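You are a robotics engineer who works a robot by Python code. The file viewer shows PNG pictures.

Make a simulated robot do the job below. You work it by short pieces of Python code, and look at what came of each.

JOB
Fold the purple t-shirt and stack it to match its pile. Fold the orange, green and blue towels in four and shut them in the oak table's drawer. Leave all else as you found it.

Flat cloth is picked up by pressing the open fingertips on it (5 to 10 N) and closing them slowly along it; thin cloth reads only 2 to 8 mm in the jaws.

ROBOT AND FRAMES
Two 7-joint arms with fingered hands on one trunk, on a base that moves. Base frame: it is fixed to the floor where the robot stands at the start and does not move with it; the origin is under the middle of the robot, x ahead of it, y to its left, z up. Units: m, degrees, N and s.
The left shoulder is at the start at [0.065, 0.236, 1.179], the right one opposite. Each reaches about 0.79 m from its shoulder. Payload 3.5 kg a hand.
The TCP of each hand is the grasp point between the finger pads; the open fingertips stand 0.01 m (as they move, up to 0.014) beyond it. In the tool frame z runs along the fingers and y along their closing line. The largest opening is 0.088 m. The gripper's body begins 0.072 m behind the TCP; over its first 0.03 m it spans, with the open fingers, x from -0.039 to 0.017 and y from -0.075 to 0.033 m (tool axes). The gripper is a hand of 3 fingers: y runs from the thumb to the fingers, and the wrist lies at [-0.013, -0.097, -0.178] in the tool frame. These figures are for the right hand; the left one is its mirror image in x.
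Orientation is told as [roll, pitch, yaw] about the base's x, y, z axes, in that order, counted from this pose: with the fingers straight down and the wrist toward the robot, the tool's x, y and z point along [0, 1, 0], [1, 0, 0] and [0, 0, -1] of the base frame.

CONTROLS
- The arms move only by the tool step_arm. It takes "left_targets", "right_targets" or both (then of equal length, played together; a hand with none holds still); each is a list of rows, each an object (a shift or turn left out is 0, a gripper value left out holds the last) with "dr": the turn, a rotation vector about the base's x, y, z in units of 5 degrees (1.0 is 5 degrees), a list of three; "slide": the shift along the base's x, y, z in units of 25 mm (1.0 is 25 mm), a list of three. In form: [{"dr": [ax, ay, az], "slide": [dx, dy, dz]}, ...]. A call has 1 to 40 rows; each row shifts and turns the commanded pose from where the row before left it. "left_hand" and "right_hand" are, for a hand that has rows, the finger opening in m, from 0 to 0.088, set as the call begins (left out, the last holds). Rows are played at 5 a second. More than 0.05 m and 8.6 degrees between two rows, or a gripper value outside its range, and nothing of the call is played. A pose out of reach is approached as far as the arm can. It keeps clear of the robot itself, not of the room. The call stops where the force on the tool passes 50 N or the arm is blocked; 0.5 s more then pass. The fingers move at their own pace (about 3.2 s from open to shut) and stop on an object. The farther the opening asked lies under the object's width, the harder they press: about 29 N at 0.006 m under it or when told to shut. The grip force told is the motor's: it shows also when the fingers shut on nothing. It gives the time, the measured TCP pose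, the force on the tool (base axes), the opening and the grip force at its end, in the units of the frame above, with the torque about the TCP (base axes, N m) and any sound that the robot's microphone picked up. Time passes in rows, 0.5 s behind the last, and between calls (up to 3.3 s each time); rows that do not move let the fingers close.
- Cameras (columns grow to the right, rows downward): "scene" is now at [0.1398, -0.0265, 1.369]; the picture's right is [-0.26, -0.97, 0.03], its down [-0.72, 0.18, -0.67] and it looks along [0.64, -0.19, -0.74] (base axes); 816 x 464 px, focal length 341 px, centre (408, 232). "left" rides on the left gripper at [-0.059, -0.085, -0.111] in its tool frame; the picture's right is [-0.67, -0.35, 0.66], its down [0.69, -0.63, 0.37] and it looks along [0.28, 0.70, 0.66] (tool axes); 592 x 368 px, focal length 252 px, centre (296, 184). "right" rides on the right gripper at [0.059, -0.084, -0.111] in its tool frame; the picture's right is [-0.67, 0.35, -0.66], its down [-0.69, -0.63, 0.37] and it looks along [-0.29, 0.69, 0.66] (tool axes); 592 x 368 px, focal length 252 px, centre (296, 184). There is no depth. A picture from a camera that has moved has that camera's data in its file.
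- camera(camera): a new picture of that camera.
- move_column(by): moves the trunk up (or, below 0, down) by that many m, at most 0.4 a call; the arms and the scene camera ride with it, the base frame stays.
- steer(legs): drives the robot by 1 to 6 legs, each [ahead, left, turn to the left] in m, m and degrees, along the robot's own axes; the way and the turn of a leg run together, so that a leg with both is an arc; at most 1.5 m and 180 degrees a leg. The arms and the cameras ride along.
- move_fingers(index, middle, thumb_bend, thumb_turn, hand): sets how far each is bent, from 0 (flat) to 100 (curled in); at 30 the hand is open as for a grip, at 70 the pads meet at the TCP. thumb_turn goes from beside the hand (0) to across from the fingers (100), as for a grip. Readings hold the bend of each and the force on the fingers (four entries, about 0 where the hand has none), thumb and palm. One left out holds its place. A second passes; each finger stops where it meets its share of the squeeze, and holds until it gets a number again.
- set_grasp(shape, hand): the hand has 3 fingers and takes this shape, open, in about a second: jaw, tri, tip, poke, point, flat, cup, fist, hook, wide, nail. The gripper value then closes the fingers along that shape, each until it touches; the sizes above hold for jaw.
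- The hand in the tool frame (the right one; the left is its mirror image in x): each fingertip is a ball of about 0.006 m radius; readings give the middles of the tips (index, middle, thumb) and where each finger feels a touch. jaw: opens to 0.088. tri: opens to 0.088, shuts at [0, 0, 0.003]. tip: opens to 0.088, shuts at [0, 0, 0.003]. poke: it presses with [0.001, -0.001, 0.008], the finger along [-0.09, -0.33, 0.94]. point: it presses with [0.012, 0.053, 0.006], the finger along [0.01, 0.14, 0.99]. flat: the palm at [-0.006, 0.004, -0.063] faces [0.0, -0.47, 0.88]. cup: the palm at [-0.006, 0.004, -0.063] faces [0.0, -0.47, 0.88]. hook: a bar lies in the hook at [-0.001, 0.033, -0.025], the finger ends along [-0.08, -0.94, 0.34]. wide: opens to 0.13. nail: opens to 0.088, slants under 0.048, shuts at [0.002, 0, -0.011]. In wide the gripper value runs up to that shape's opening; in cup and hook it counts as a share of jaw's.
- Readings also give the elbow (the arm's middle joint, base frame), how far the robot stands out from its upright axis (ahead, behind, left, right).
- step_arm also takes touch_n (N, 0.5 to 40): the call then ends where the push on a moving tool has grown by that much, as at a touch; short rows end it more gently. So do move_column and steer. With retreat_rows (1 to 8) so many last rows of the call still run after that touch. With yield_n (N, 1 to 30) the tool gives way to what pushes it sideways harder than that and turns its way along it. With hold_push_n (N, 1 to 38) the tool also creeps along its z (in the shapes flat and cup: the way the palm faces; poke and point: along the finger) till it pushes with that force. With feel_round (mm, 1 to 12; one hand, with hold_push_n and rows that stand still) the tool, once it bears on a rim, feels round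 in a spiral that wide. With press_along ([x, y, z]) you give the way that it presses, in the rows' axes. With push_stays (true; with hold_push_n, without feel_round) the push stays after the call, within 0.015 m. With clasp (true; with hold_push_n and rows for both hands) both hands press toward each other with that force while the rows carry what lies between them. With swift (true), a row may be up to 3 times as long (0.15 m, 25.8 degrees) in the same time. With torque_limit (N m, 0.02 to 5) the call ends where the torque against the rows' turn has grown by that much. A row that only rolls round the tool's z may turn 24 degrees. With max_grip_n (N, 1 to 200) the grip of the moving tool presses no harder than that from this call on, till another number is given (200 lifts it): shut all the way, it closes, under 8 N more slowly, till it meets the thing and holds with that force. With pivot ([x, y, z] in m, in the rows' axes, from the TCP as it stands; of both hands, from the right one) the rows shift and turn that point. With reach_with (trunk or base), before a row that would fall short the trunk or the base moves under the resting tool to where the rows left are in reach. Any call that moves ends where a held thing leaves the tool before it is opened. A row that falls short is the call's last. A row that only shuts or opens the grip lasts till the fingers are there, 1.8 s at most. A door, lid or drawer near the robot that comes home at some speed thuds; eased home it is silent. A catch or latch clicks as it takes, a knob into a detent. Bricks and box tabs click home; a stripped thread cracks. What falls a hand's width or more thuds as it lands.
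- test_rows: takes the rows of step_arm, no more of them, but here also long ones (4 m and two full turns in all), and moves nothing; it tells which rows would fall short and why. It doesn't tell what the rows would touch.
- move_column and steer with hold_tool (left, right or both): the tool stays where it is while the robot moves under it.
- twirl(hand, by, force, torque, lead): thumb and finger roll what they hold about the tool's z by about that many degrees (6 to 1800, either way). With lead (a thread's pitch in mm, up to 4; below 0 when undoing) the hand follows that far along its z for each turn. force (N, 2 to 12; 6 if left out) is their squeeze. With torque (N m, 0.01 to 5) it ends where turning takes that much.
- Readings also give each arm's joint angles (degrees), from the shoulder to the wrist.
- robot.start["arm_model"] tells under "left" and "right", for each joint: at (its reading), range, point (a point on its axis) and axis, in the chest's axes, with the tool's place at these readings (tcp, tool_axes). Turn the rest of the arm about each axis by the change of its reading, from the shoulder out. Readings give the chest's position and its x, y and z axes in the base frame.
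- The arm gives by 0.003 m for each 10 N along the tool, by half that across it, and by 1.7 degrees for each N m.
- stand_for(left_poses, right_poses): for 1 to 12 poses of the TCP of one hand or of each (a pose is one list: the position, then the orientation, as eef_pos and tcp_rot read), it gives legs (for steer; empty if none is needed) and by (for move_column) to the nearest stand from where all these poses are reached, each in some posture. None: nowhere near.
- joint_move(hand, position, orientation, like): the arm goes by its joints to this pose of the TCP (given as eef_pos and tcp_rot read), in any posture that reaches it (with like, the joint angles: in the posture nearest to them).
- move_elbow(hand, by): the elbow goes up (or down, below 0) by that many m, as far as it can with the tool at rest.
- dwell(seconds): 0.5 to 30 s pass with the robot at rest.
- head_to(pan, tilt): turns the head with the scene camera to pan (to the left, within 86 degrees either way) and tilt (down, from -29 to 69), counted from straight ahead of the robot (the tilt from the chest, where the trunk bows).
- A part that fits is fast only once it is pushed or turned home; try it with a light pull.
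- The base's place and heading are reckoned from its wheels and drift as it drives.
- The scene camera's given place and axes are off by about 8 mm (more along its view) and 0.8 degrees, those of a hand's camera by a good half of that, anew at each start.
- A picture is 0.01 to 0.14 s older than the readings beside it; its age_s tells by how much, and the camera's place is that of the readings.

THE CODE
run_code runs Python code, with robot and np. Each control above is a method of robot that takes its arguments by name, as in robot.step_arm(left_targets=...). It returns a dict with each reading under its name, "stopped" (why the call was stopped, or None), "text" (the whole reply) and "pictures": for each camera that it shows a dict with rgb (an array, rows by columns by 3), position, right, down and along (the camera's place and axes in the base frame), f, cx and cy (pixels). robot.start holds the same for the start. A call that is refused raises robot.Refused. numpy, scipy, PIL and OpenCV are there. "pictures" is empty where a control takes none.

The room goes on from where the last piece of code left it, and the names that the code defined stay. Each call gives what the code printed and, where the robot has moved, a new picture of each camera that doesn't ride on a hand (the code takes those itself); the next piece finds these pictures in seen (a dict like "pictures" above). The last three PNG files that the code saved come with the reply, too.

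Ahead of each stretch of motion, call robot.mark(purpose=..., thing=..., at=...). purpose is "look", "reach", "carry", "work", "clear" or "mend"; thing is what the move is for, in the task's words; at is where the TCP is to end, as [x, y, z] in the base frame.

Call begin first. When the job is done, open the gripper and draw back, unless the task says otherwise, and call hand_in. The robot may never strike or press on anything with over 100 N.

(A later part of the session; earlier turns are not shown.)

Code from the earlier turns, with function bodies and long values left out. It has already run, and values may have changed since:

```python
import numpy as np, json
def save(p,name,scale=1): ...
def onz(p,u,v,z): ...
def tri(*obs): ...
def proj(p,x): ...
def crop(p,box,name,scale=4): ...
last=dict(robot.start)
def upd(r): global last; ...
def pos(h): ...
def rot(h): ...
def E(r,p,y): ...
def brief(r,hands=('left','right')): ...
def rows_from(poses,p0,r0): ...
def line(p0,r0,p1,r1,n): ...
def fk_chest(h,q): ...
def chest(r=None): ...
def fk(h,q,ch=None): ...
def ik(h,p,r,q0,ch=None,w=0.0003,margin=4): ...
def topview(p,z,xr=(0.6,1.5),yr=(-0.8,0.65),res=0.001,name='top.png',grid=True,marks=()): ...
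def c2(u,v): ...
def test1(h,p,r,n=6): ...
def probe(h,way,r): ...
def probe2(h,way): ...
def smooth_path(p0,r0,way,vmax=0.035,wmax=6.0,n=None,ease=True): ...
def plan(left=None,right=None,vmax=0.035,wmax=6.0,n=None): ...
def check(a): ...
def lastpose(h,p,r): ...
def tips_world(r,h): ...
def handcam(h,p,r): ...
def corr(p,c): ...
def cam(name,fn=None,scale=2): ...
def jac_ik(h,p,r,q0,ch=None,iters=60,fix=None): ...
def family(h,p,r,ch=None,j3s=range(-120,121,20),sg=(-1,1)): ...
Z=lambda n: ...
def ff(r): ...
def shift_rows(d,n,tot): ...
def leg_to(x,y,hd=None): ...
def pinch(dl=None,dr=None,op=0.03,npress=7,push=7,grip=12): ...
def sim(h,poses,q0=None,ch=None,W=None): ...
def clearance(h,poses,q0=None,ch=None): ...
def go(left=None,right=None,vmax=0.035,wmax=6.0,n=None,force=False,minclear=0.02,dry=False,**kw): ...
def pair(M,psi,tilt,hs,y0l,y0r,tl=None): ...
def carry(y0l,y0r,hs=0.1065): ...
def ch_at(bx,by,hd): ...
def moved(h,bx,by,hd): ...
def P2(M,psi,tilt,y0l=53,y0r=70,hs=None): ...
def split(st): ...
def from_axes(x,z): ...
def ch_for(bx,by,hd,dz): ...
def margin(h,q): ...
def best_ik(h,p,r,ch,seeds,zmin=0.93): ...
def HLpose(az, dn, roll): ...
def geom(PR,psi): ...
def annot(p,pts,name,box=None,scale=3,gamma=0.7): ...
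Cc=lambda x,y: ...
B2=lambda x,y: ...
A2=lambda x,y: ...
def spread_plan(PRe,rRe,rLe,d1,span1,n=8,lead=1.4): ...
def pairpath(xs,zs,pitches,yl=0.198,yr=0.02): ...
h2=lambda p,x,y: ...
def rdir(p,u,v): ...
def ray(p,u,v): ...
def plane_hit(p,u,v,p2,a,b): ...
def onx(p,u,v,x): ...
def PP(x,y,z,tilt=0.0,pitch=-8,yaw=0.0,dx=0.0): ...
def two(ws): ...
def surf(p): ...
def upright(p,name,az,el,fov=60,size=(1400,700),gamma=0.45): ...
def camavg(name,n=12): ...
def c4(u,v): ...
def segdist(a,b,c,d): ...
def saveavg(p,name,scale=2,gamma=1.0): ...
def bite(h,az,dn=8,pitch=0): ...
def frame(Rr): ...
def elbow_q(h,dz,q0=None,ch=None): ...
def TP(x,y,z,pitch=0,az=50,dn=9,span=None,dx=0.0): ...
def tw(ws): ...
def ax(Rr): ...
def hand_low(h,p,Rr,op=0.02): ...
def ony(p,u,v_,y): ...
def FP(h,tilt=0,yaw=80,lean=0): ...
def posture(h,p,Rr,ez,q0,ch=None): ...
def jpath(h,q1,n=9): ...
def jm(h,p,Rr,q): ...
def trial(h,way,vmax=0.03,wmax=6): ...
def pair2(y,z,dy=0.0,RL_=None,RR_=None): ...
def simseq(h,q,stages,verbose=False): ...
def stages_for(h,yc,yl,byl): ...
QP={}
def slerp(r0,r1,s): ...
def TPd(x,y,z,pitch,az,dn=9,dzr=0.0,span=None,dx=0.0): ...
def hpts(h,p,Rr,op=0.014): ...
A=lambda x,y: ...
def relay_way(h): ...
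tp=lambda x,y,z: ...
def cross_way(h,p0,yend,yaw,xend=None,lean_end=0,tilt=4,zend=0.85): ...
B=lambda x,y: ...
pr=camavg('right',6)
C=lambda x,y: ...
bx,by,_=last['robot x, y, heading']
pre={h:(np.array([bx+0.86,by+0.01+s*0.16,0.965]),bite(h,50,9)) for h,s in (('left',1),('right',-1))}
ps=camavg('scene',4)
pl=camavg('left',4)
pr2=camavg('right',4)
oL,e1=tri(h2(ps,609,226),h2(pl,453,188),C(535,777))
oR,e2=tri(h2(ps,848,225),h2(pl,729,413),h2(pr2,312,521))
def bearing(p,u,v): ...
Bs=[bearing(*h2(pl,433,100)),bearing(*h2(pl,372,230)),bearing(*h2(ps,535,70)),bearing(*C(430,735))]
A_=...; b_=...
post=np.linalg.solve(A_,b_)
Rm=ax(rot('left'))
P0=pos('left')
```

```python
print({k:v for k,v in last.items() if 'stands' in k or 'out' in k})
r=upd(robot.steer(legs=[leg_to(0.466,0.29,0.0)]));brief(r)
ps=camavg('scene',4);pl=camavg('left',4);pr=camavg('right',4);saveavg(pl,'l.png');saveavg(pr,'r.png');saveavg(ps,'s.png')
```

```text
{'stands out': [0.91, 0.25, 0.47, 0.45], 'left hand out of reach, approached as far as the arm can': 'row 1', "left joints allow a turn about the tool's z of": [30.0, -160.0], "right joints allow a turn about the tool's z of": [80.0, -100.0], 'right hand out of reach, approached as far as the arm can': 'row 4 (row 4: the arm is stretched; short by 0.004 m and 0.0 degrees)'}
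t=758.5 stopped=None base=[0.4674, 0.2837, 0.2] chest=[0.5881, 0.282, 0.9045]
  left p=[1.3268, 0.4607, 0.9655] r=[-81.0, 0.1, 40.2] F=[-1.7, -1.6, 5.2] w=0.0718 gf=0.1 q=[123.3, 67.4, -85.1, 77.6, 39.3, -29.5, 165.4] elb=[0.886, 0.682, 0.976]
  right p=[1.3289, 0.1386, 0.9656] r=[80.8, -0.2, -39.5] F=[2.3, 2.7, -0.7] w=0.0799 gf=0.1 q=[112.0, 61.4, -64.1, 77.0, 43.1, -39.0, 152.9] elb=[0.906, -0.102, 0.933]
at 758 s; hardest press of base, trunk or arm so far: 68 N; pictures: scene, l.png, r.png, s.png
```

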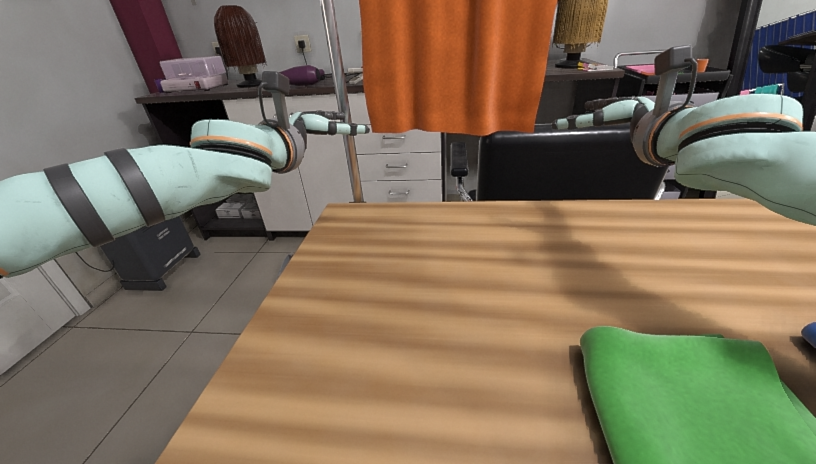

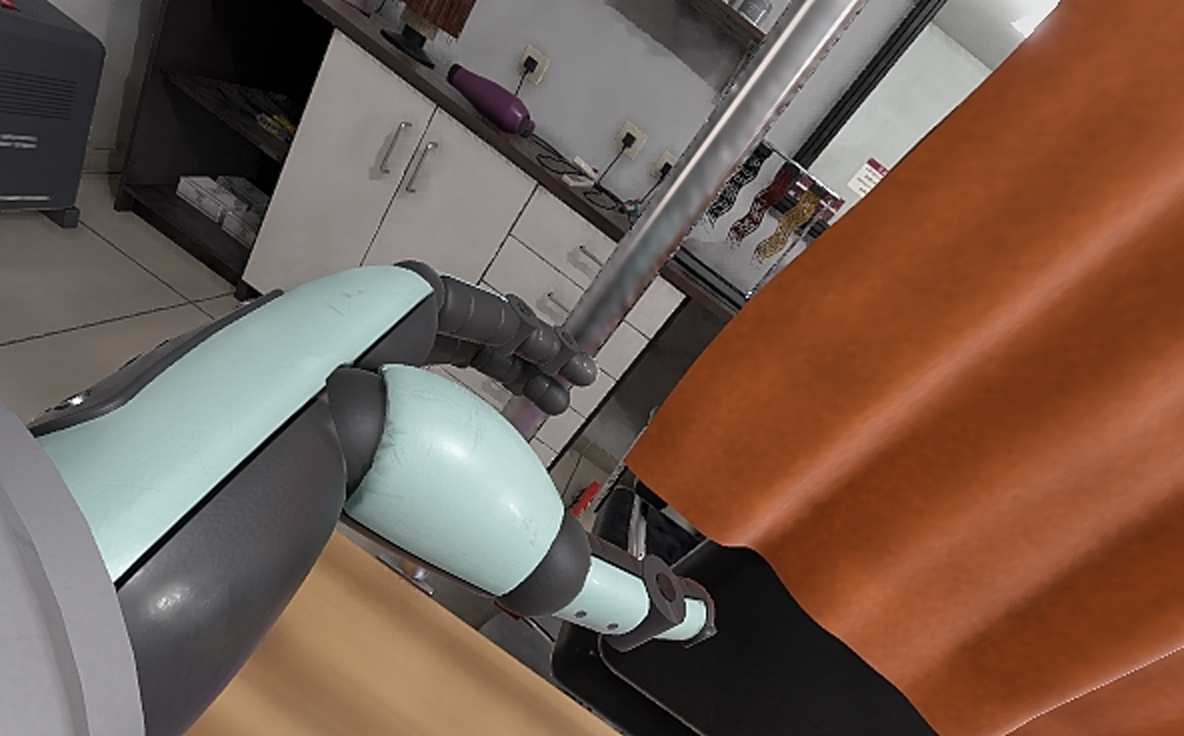

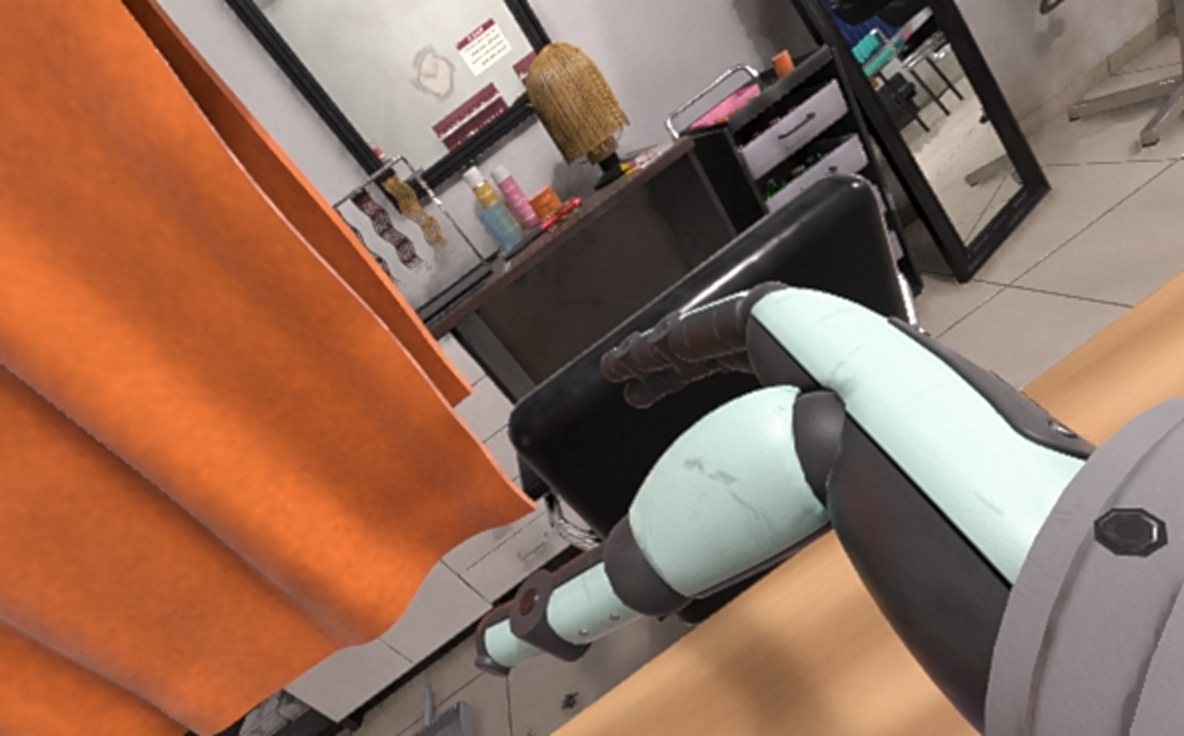

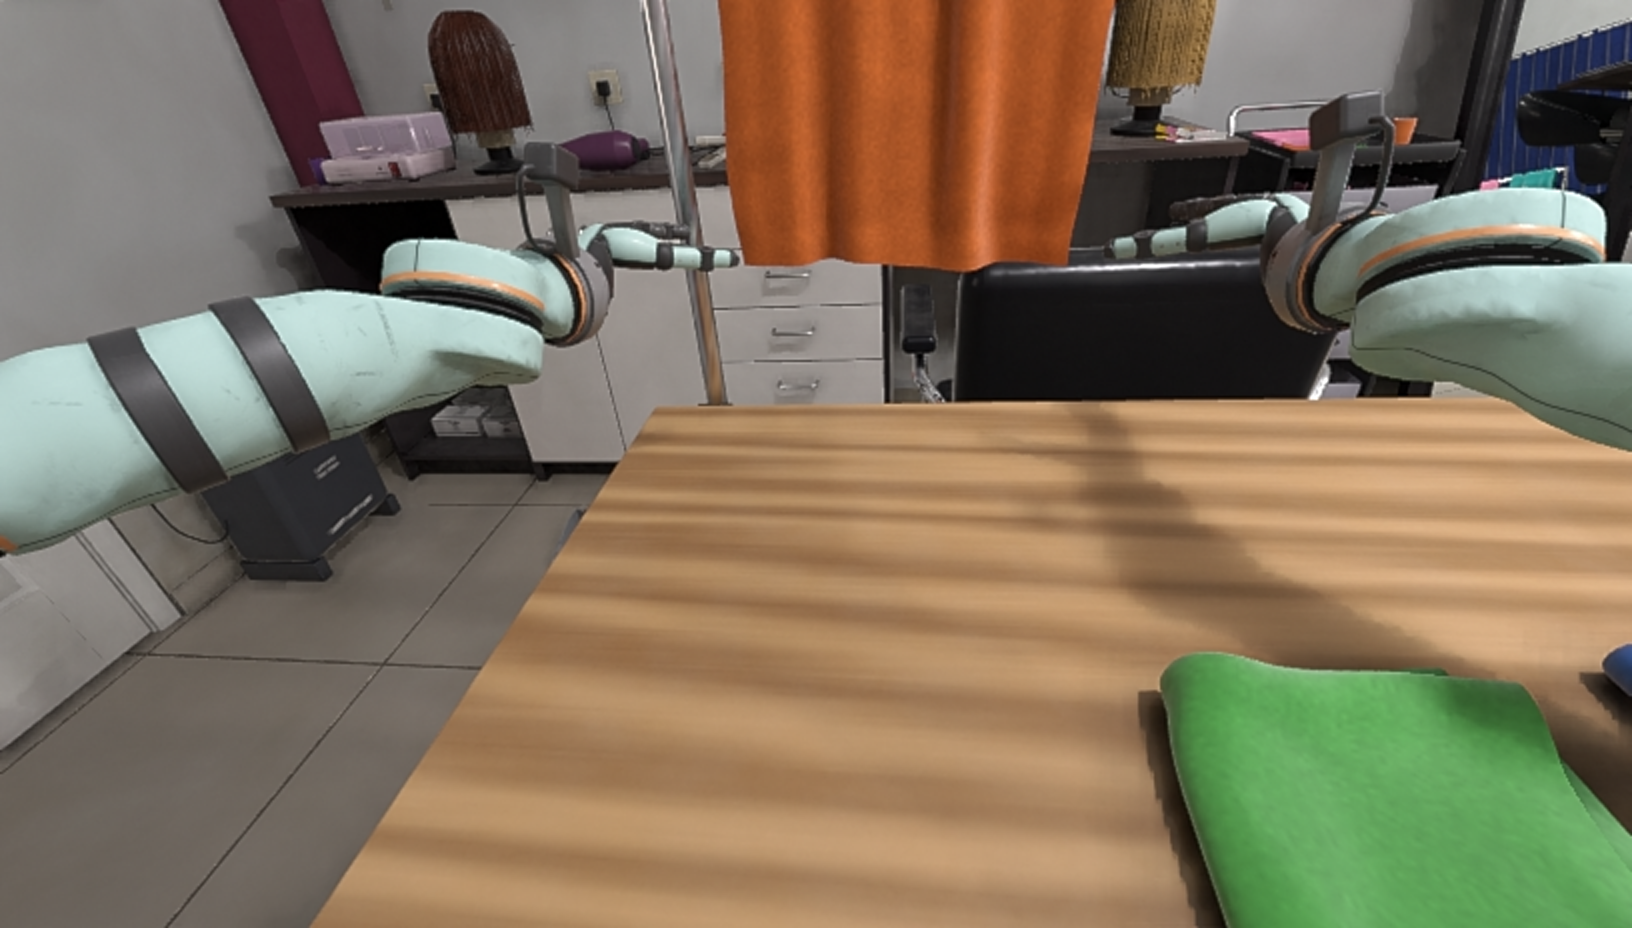

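```python
pr_=pr
print('oL',tri(h2(ps,745,264),h2(pl,622,463)),'oR',tri(h2(ps,1066,264),h2(pr,535,508)))
Bs=[bearing(*h2(pl,655,235)),bearing(*h2(pl,790,50)),bearing(*h2(ps,680,150))]
for o,d in Bs: print('post y at x=1.415',(o+d*(1.415-o[0])/d[0]).round(4), 'bearing',np.degrees(np.arctan2(d[1],d[0])).round(1))
a1=bearing(*h2(pl,637,223));a2=bearing(*h2(pl,675,252));dang=abs(np.arctan2(a1[1][1],a1[1][0])-np.arctan2(a2[1][1],a2[1][0]));print('dist if r=.0125',0.0125/np.sin(dang/2),np.linalg.norm(np.array([1.415,0.498])-a1[0]))
RL35=bite('left',35,9);RRr=bite('right',50,9)
bl=np.array([1.402,0.422,0.9495]);br=np.array([1.400,0.205,0.943]);M=ax(RL35)
wl=[(bl-0.04*M[:,2]+0.005*M[:,1],RL35)];wr=[(np.array([1.368,0.168,0.95]),RRr)]
r=go(left=wl,right=wr,vmax=0.015,left_hand=0.055)
pl=camavg('left',4);ps=camavg('scene',4);saveavg(pl,'l.png');annot(ps,[],'a.png',box=(280,40,700,220),scale=3,gamma=0.9)
```

```text
oL (array([1.3918, 0.4457, 0.9348]), [0.0015, 0.0015]) oR (array([1.3952, 0.1785, 0.9254]), [0.0014, 0.0014])
post y at x=1.415 [1.415  0.4942] bearing 2.5
post y at x=1.415 [1.415  0.4945] bearing 2.6
post y at x=1.415 [1.415 0.494] bearing 18.3
dist if r=.0125 0.27301302620067763 0.21398548148782118
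t=760.6 stopped=None base=[0.4674, 0.2836, 0.2] chest=[0.5879, 0.2814, 0.9047]
  left p=[1.3717, 0.4466, 0.9559] r=[-81.0, -0.3, 55.0] F=[-4.7, -3.0, 2.6] w=0.054 gf=0.1 q=[117.3, 52.9, -72.1, 65.1, 34.7, -50.1, 170.3] elb=[0.924, 0.624, 0.941]
  right p=[1.3672, 0.1674, 0.9505] r=[80.7, 0.0, -39.9] F=[1.7, 2.4, 0.0] w=0.0799 gf=0.0 q=[114.0, 50.9, -65.5, 62.3, 41.2, -34.1, 149.1] elb=[0.93, -0.053, 0.926]
at 761 s; hardest press of base, trunk or arm so far: 68 N; pictures: scene, l.png, a.png
```

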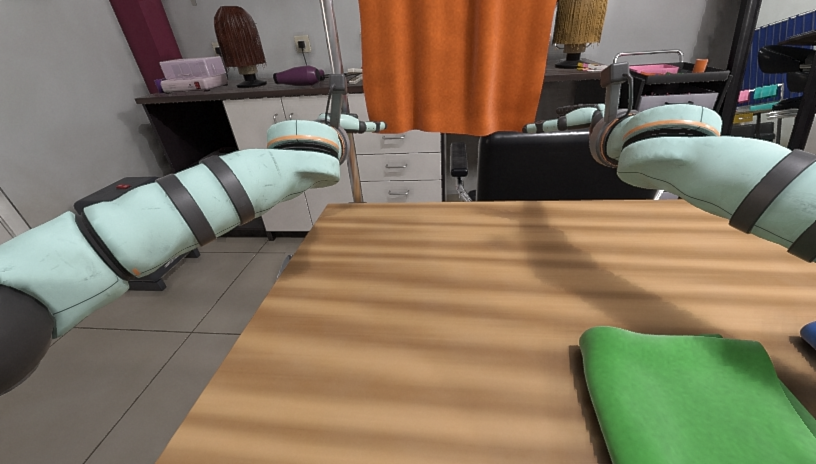

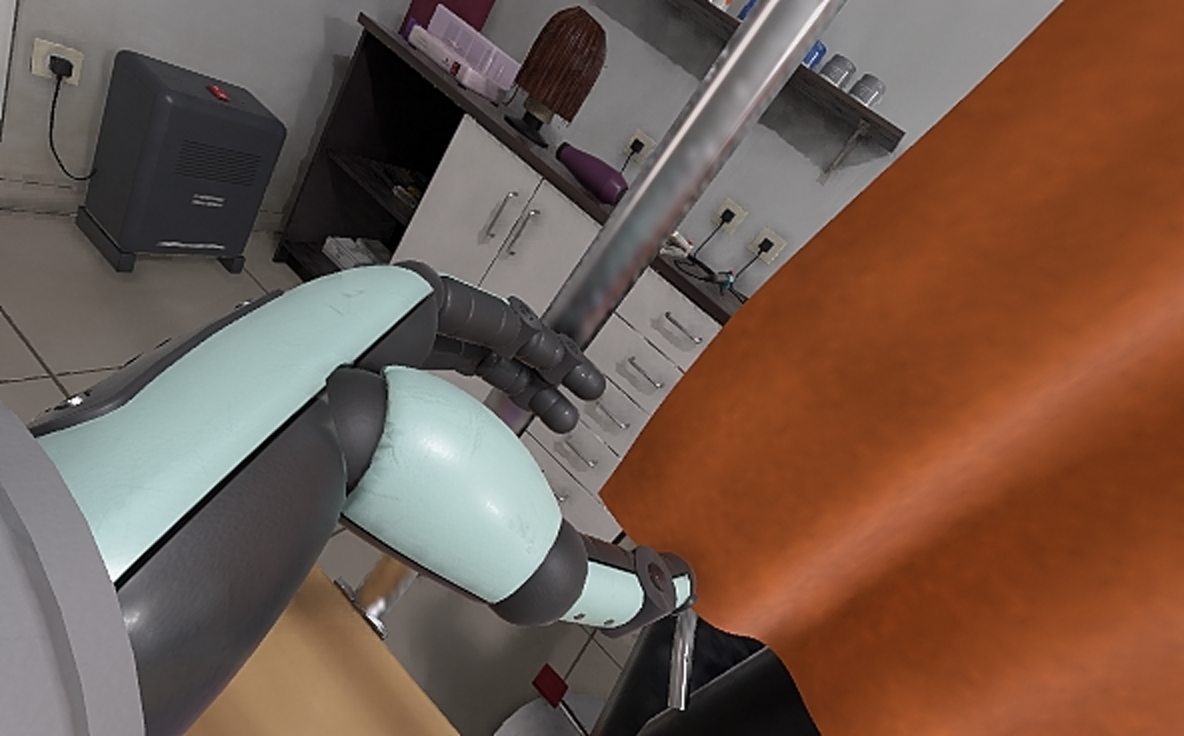

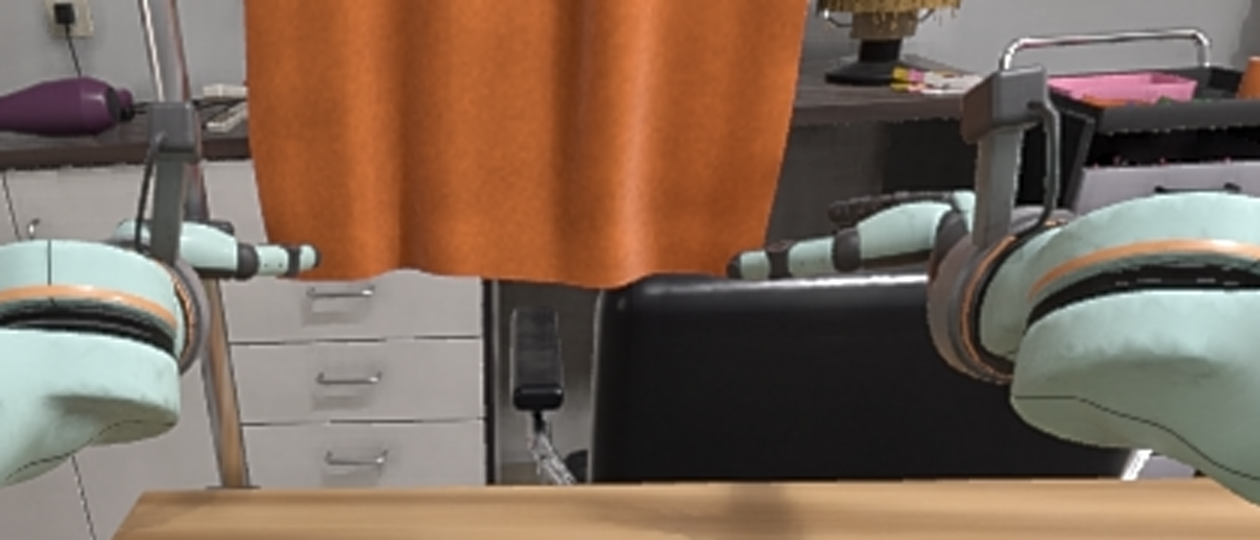

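```python
print('oL',tri(h2(ps,745,264),h2(pl,599,493)),[onx(*h2(pl,599,493),x).round(4) for x in (1.395,1.405)])
o,d=bearing(*h2(pl,630,240));print((o+d*(1.415-o[0])/d[0]).round(4))
bl=np.array([1.400,0.4185,0.9505]);br=np.array([1.399,0.2045,0.9445])
r=go(left=[(bl-0.014*M[:,2]+0.004*M[:,1],RL35),(bl,RL35)],right=[(br,RRr)],vmax=0.01,touch_n=6)
print(r.get('left_touch'),r['left_finger forces'])
ps=camavg('scene',4);pl=camavg('left',4);pr=camavg('right',4);saveavg(pl,'l.png');saveavg(pr,'r.png');annot(ps,[],'a.png',box=(280,40,700,220),scale=3,gamma=0.9)
```

```text
oL (array([1.3907, 0.4448, 0.9364]), [0.0011, 0.0011]) [array([1.395 , 0.446 , 0.9328]), array([1.405 , 0.4466, 0.9264])]
[1.415  0.4974]
t=761.6 stopped=stopped in row 2 (left hand): the force on the tool changed by as much as was asked; the commanded pose now lies on the row's line, as far along as the tool got base=[0.4673, 0.2836, 0.2] chest=[0.5873, 0.2814, 0.9046]
  left p=[1.3717, 0.4454, 0.9561] r=[-81.0, -0.3, 55.3] F=[-6.5, -3.6, 3.7] w=0.0551 gf=0.1 q=[117.2, 52.5, -71.8, 64.8, 34.6, -50.5, 170.3] elb=[0.925, 0.622, 0.94]
  right p=[1.3687, 0.1684, 0.9509] r=[80.7, 0.0, -39.9] F=[2.7, 2.6, -0.1] w=0.0799 gf=0.0 q=[114.3, 50.4, -65.7, 61.2, 41.5, -33.6, 148.5] elb=[0.931, -0.05, 0.926]
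[None, [0.0086, 0.0482, -0.0041], None] [0.0, 7.2, 0.1, 0.0, 0.1, 0.0]
at 762 s; hardest press of base, trunk or arm so far: 68 N; pictures: scene, l.png, r.png, a.png
```

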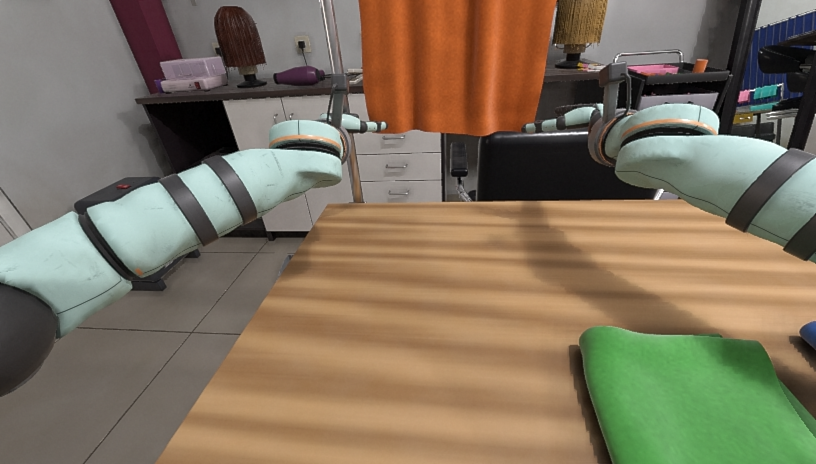

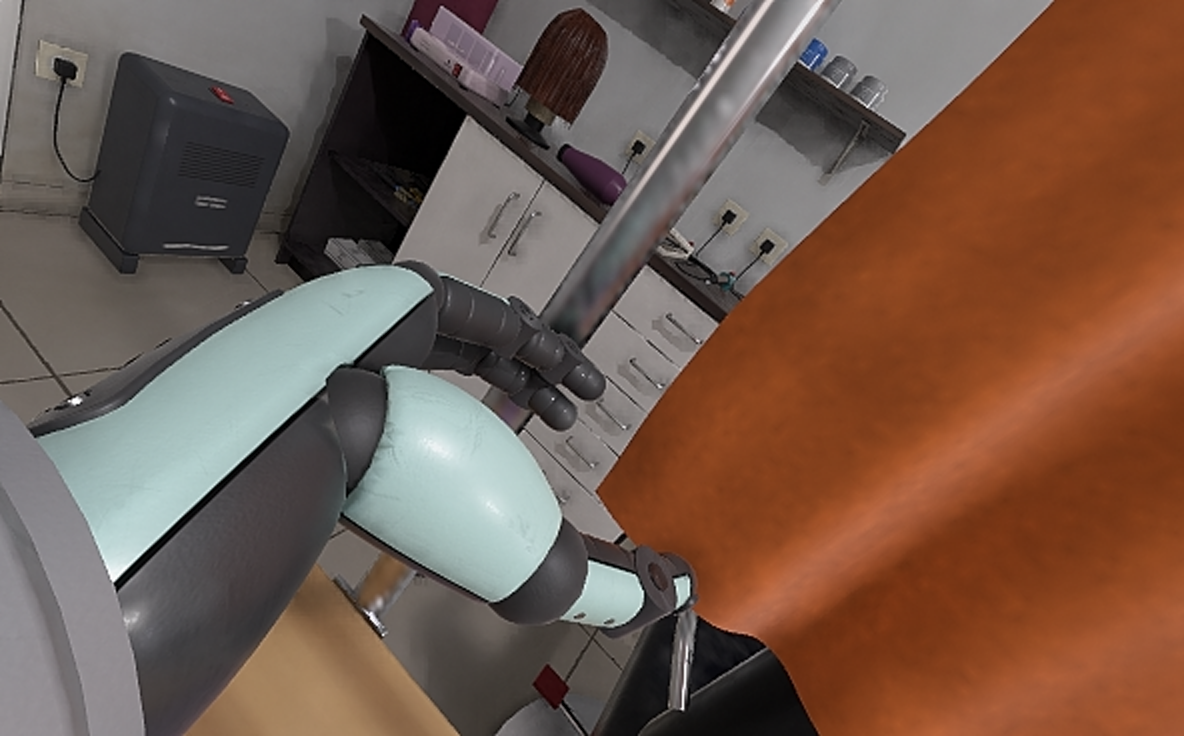

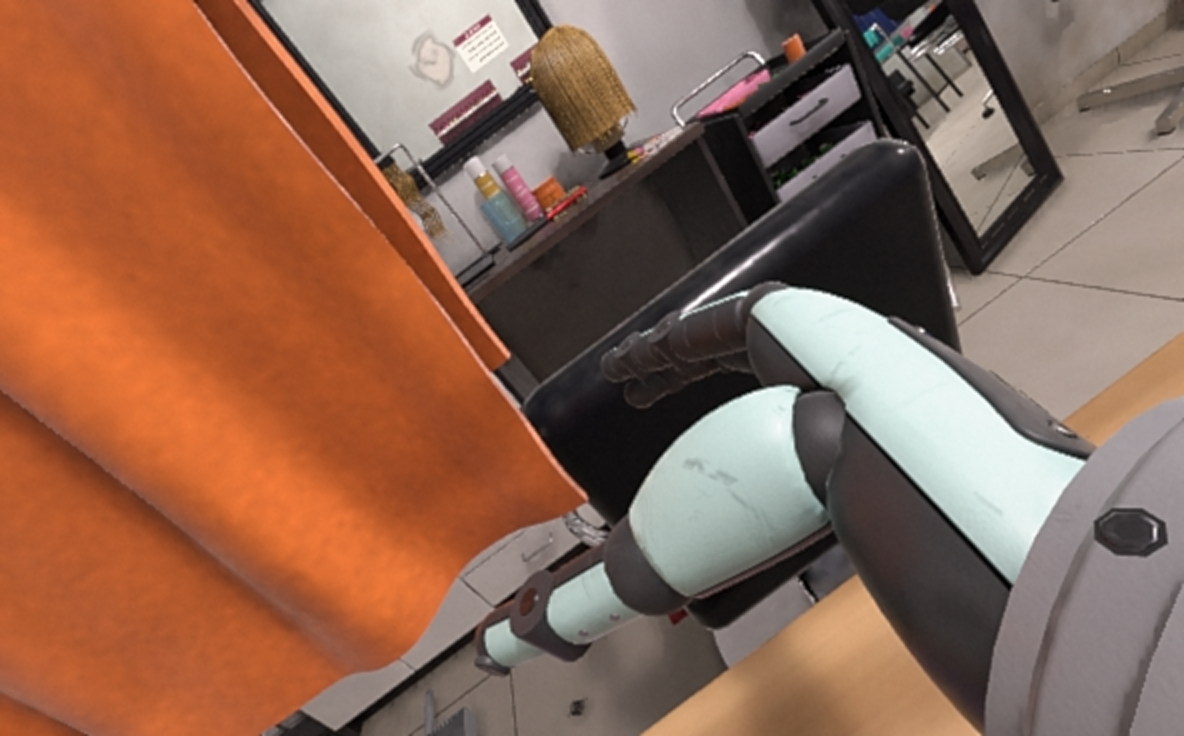

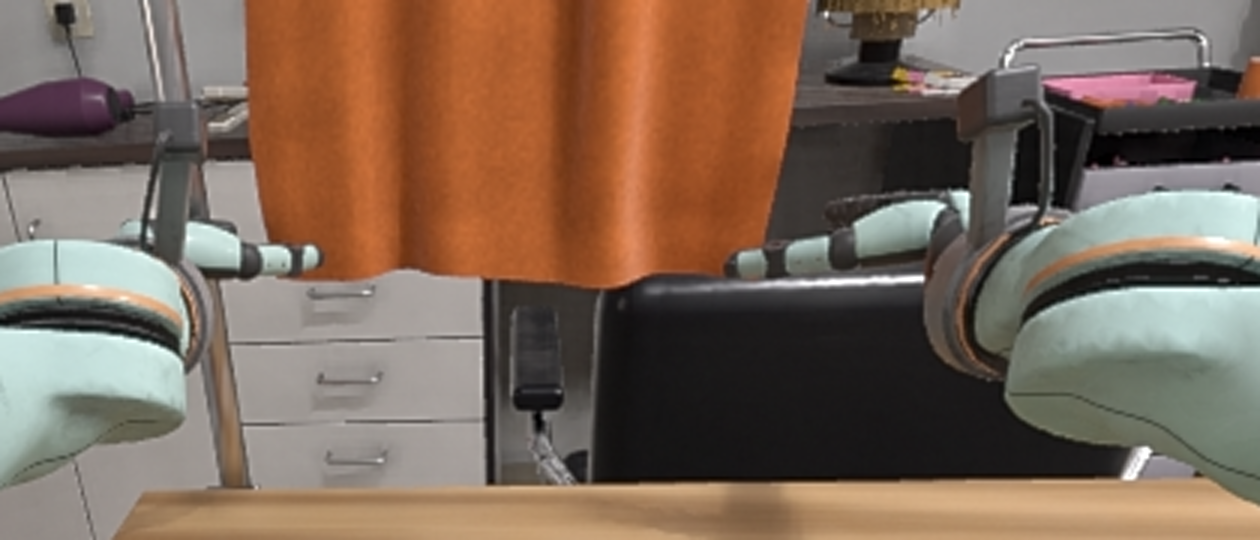

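```python
p0=pos('left').copy()
bl=p0-0.010*M[:,1]+0.033*M[:,2];bl[2]=0.9505;print(bl)
br=np.array([1.396,0.2045,0.9445])
r=go(left=[(p0-0.010*M[:,1]+0.003*M[:,2],RL35),(bl,RL35)],right=[(br,RRr)],vmax=0.009)
print(r.get('left_touch'),r['left_finger forces'])
ps=camavg('scene',4);pl=camavg('left',4);pr=camavg('right',4);saveavg(pl,'l.png');saveavg(pr,'r.png');annot(ps,[],'a.png',box=(280,40,700,220),scale=3,gamma=0.9)
```

```text
[1.39266344 0.41851349 0.9505    ]
t=764.1 stopped=None base=[0.4673, 0.2836, 0.2] chest=[0.5877, 0.2812, 0.9047]
  left p=[1.3947, 0.4191, 0.9507] r=[-80.9, 0.3, 54.9] F=[-4.8, -3.0, 4.2] w=0.0551 gf=0.1 q=[113.3, 41.9, -57.7, 52.7, 30.1, -48.4, 158.7] elb=[0.941, 0.577, 0.913]
  right p=[1.3969, 0.206, 0.9435] r=[81.3, 0.1, -40.2] F=[2.4, 2.2, -0.6] w=0.0799 gf=0.2 q=[117.5, 39.2, -67.5, 44.8, 40.9, -27.8, 144.7] elb=[0.945, 0.01, 0.926]
[None, [0.0095, 0.0543, -0.0321], None] [0.0, 4.9, 0.0, 0.0, 0.0, 0.0]
at 764 s; hardest press of base, trunk or arm so far: 68 N; pictures: scene, l.png, r.png, a.png
```

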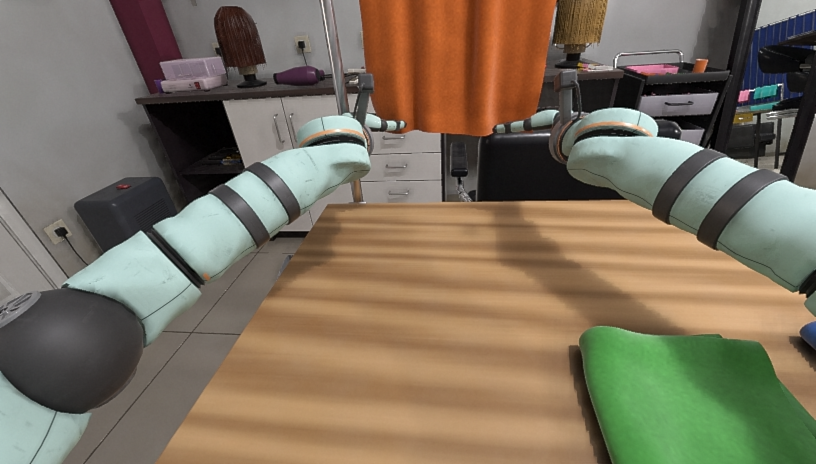

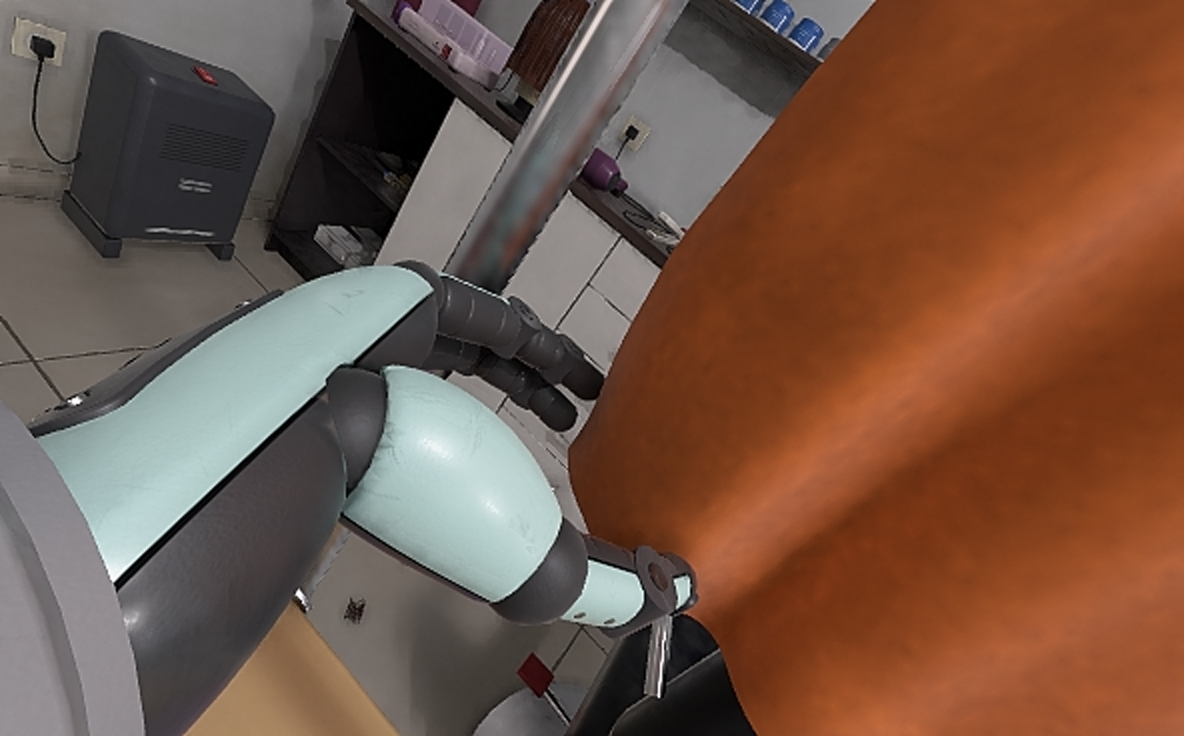

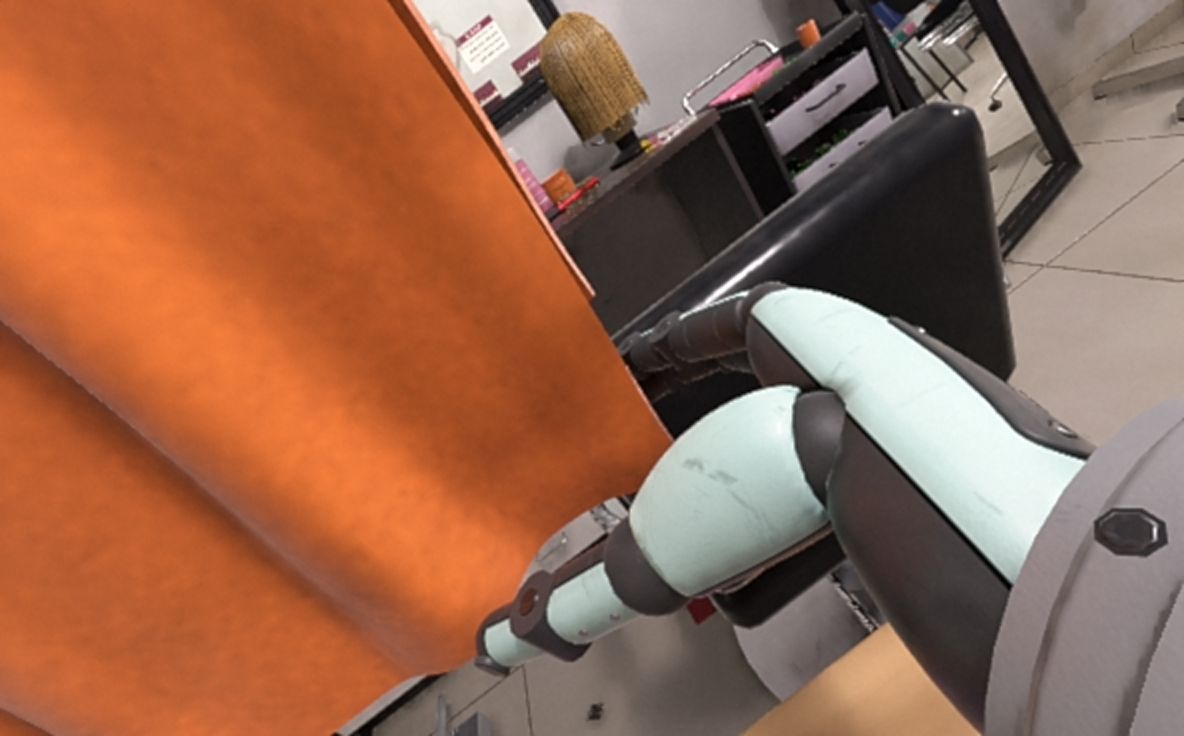

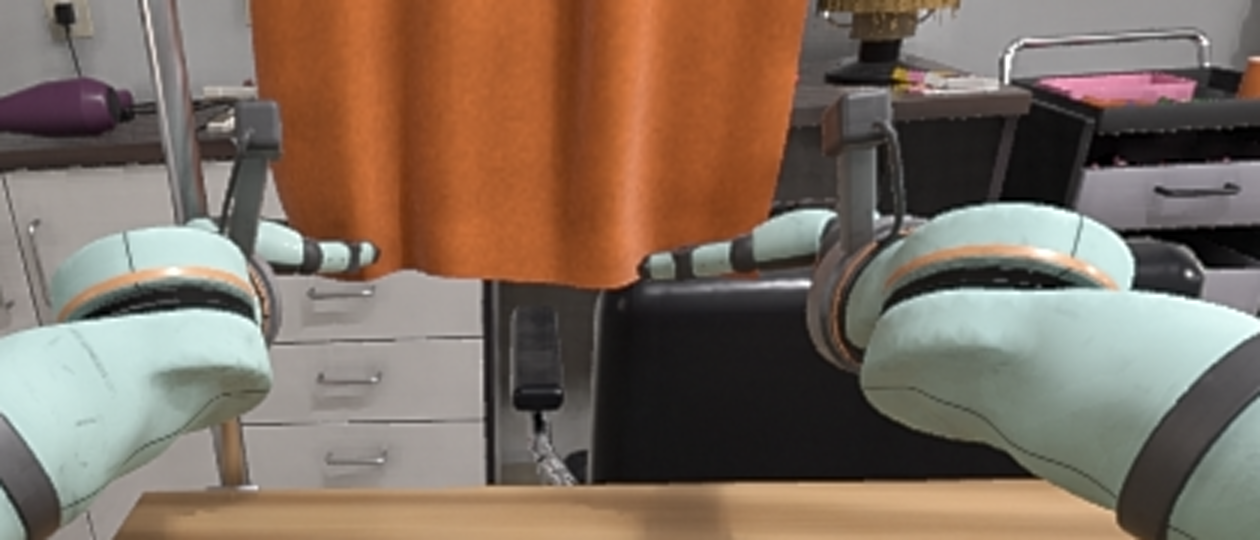

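```python
Rm=ax(rot('left'));P0=pos('left')
annot(pl,[P0,P0+Rm@np.array([0,0.015,0]),P0+Rm@np.array([0,0.015,-0.015]),P0+Rm@np.array([0,0,-0.015]),P0+Rm@np.array([0.015,0.015,0])],'l.png',box=(230,130,400,330),scale=5,gamma=0.7)
annot(ps,[P0],'a.png',box=(340,60,440,150),scale=10,gamma=0.9)
sc=np.array([(364,60),(368,80),(373,100),(378,115),(382,125)],float)
for b in [(660,272),(625,340),(600,392),(570,455),(585,530)]:
    o,d=ray(pl,b[0]/2,b[1]/2);ot=Rm.T@(o-P0);dt=Rm.T@d
    print(b,[(ot+dt*(zz-ot[2])/dt[2]).round(3) for zz in (-0.01,0,0.01,0.02)])
```

```text
(660, 272) [array([-0.048,  0.033, -0.01 ]), array([-0.047,  0.044,  0.   ]), array([-0.046,  0.056,  0.01 ]), array([-0.045,  0.067,  0.02 ])]
(625, 340) [array([-0.028,  0.023, -0.01 ]), array([-0.025,  0.034,  0.   ]), array([-0.022,  0.044,  0.01 ]), array([-0.019,  0.054,  0.02 ])]
(600, 392) [array([-0.013,  0.015, -0.01 ]), array([-0.009,  0.025,  0.   ]), array([-0.004,  0.034,  0.01 ]), array([0.   , 0.044, 0.02 ])]
(570, 455) [array([ 0.004,  0.006, -0.01 ]), array([0.01 , 0.015, 0.   ]), array([0.017, 0.023, 0.01 ]), array([0.023, 0.032, 0.02 ])]
(585, 530) [array([ 0.009, -0.016, -0.01 ]), array([ 0.015, -0.009,  0.   ]), array([ 0.022, -0.003,  0.01 ]), array([0.029, 0.003, 0.02 ])]
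at 764 s; hardest press of base, trunk or arm so far: 68 N; pictures: l.png, a.png
```

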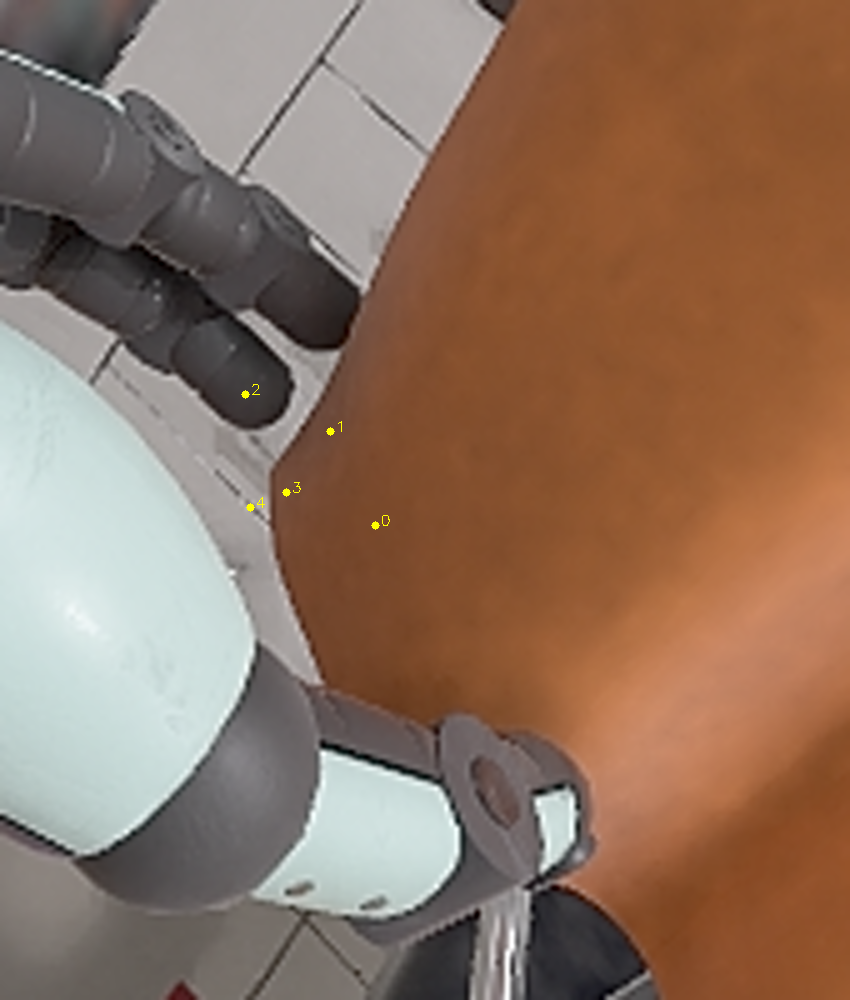

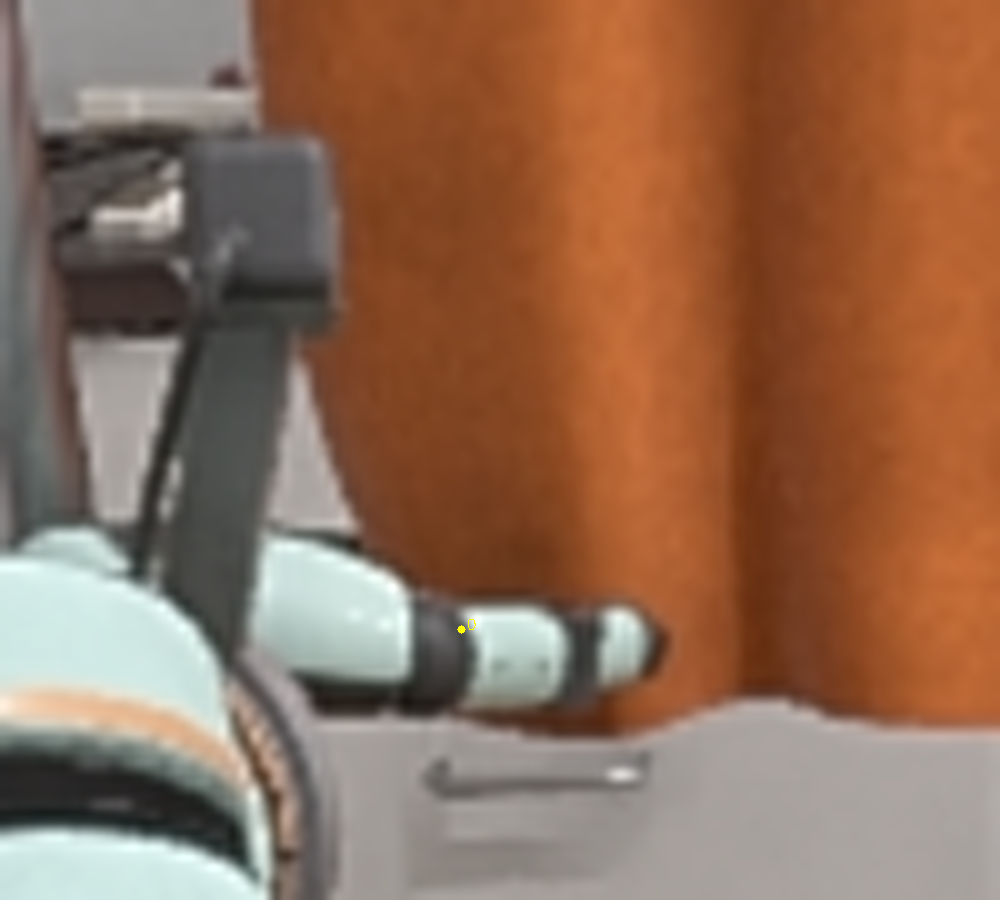

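```python
p1=pos('left').copy();yv=M[:,1];zv=M[:,2]
robot.mark(purpose='mend',thing='orange towel',at=list(p1-0.0125*yv))
r=go(left=[(p1-0.008*yv-0.012*zv,RL35),(p1-0.0125*yv-0.034*zv,RL35)],n=7,left_hand=0.088)
print(r.get('left_touch'),r['left_finger forces'])
pl=camavg('left',4);annot(pl,[],'a.png',box=(200,80,420,350),scale=4,gamma=0.7)
ps=camavg('scene',4);annot(ps,[],'b.png',box=(320,60,440,150),scale=8,gamma=0.9)
print(tips_world(r,'left').round(4))
```

```text
t=766.7 stopped=None base=[0.4674, 0.2836, 0.2] chest=[0.5886, 0.2821, 0.9042]
  left p=[1.3604, 0.4291, 0.9552] r=[-81.2, 0.1, 54.7] F=[-3.0, 0.9, 3.4] w=0.0829 gf=0.1 q=[103.6, 44.6, -41.8, 68.6, 28.1, -59.7, 154.9] elb=[0.932, 0.607, 0.875]
None [0.0, 0.1, 0.0, 0.1, 0.1, 0.1]
[[1.3915 0.4677 0.9597]
 [1.3908 0.4687 0.9459]
 [1.3332 0.3877 0.9551]]
at 767 s; hardest press of base, trunk or arm so far: 68 N; pictures: scene, a.png, b.png
```

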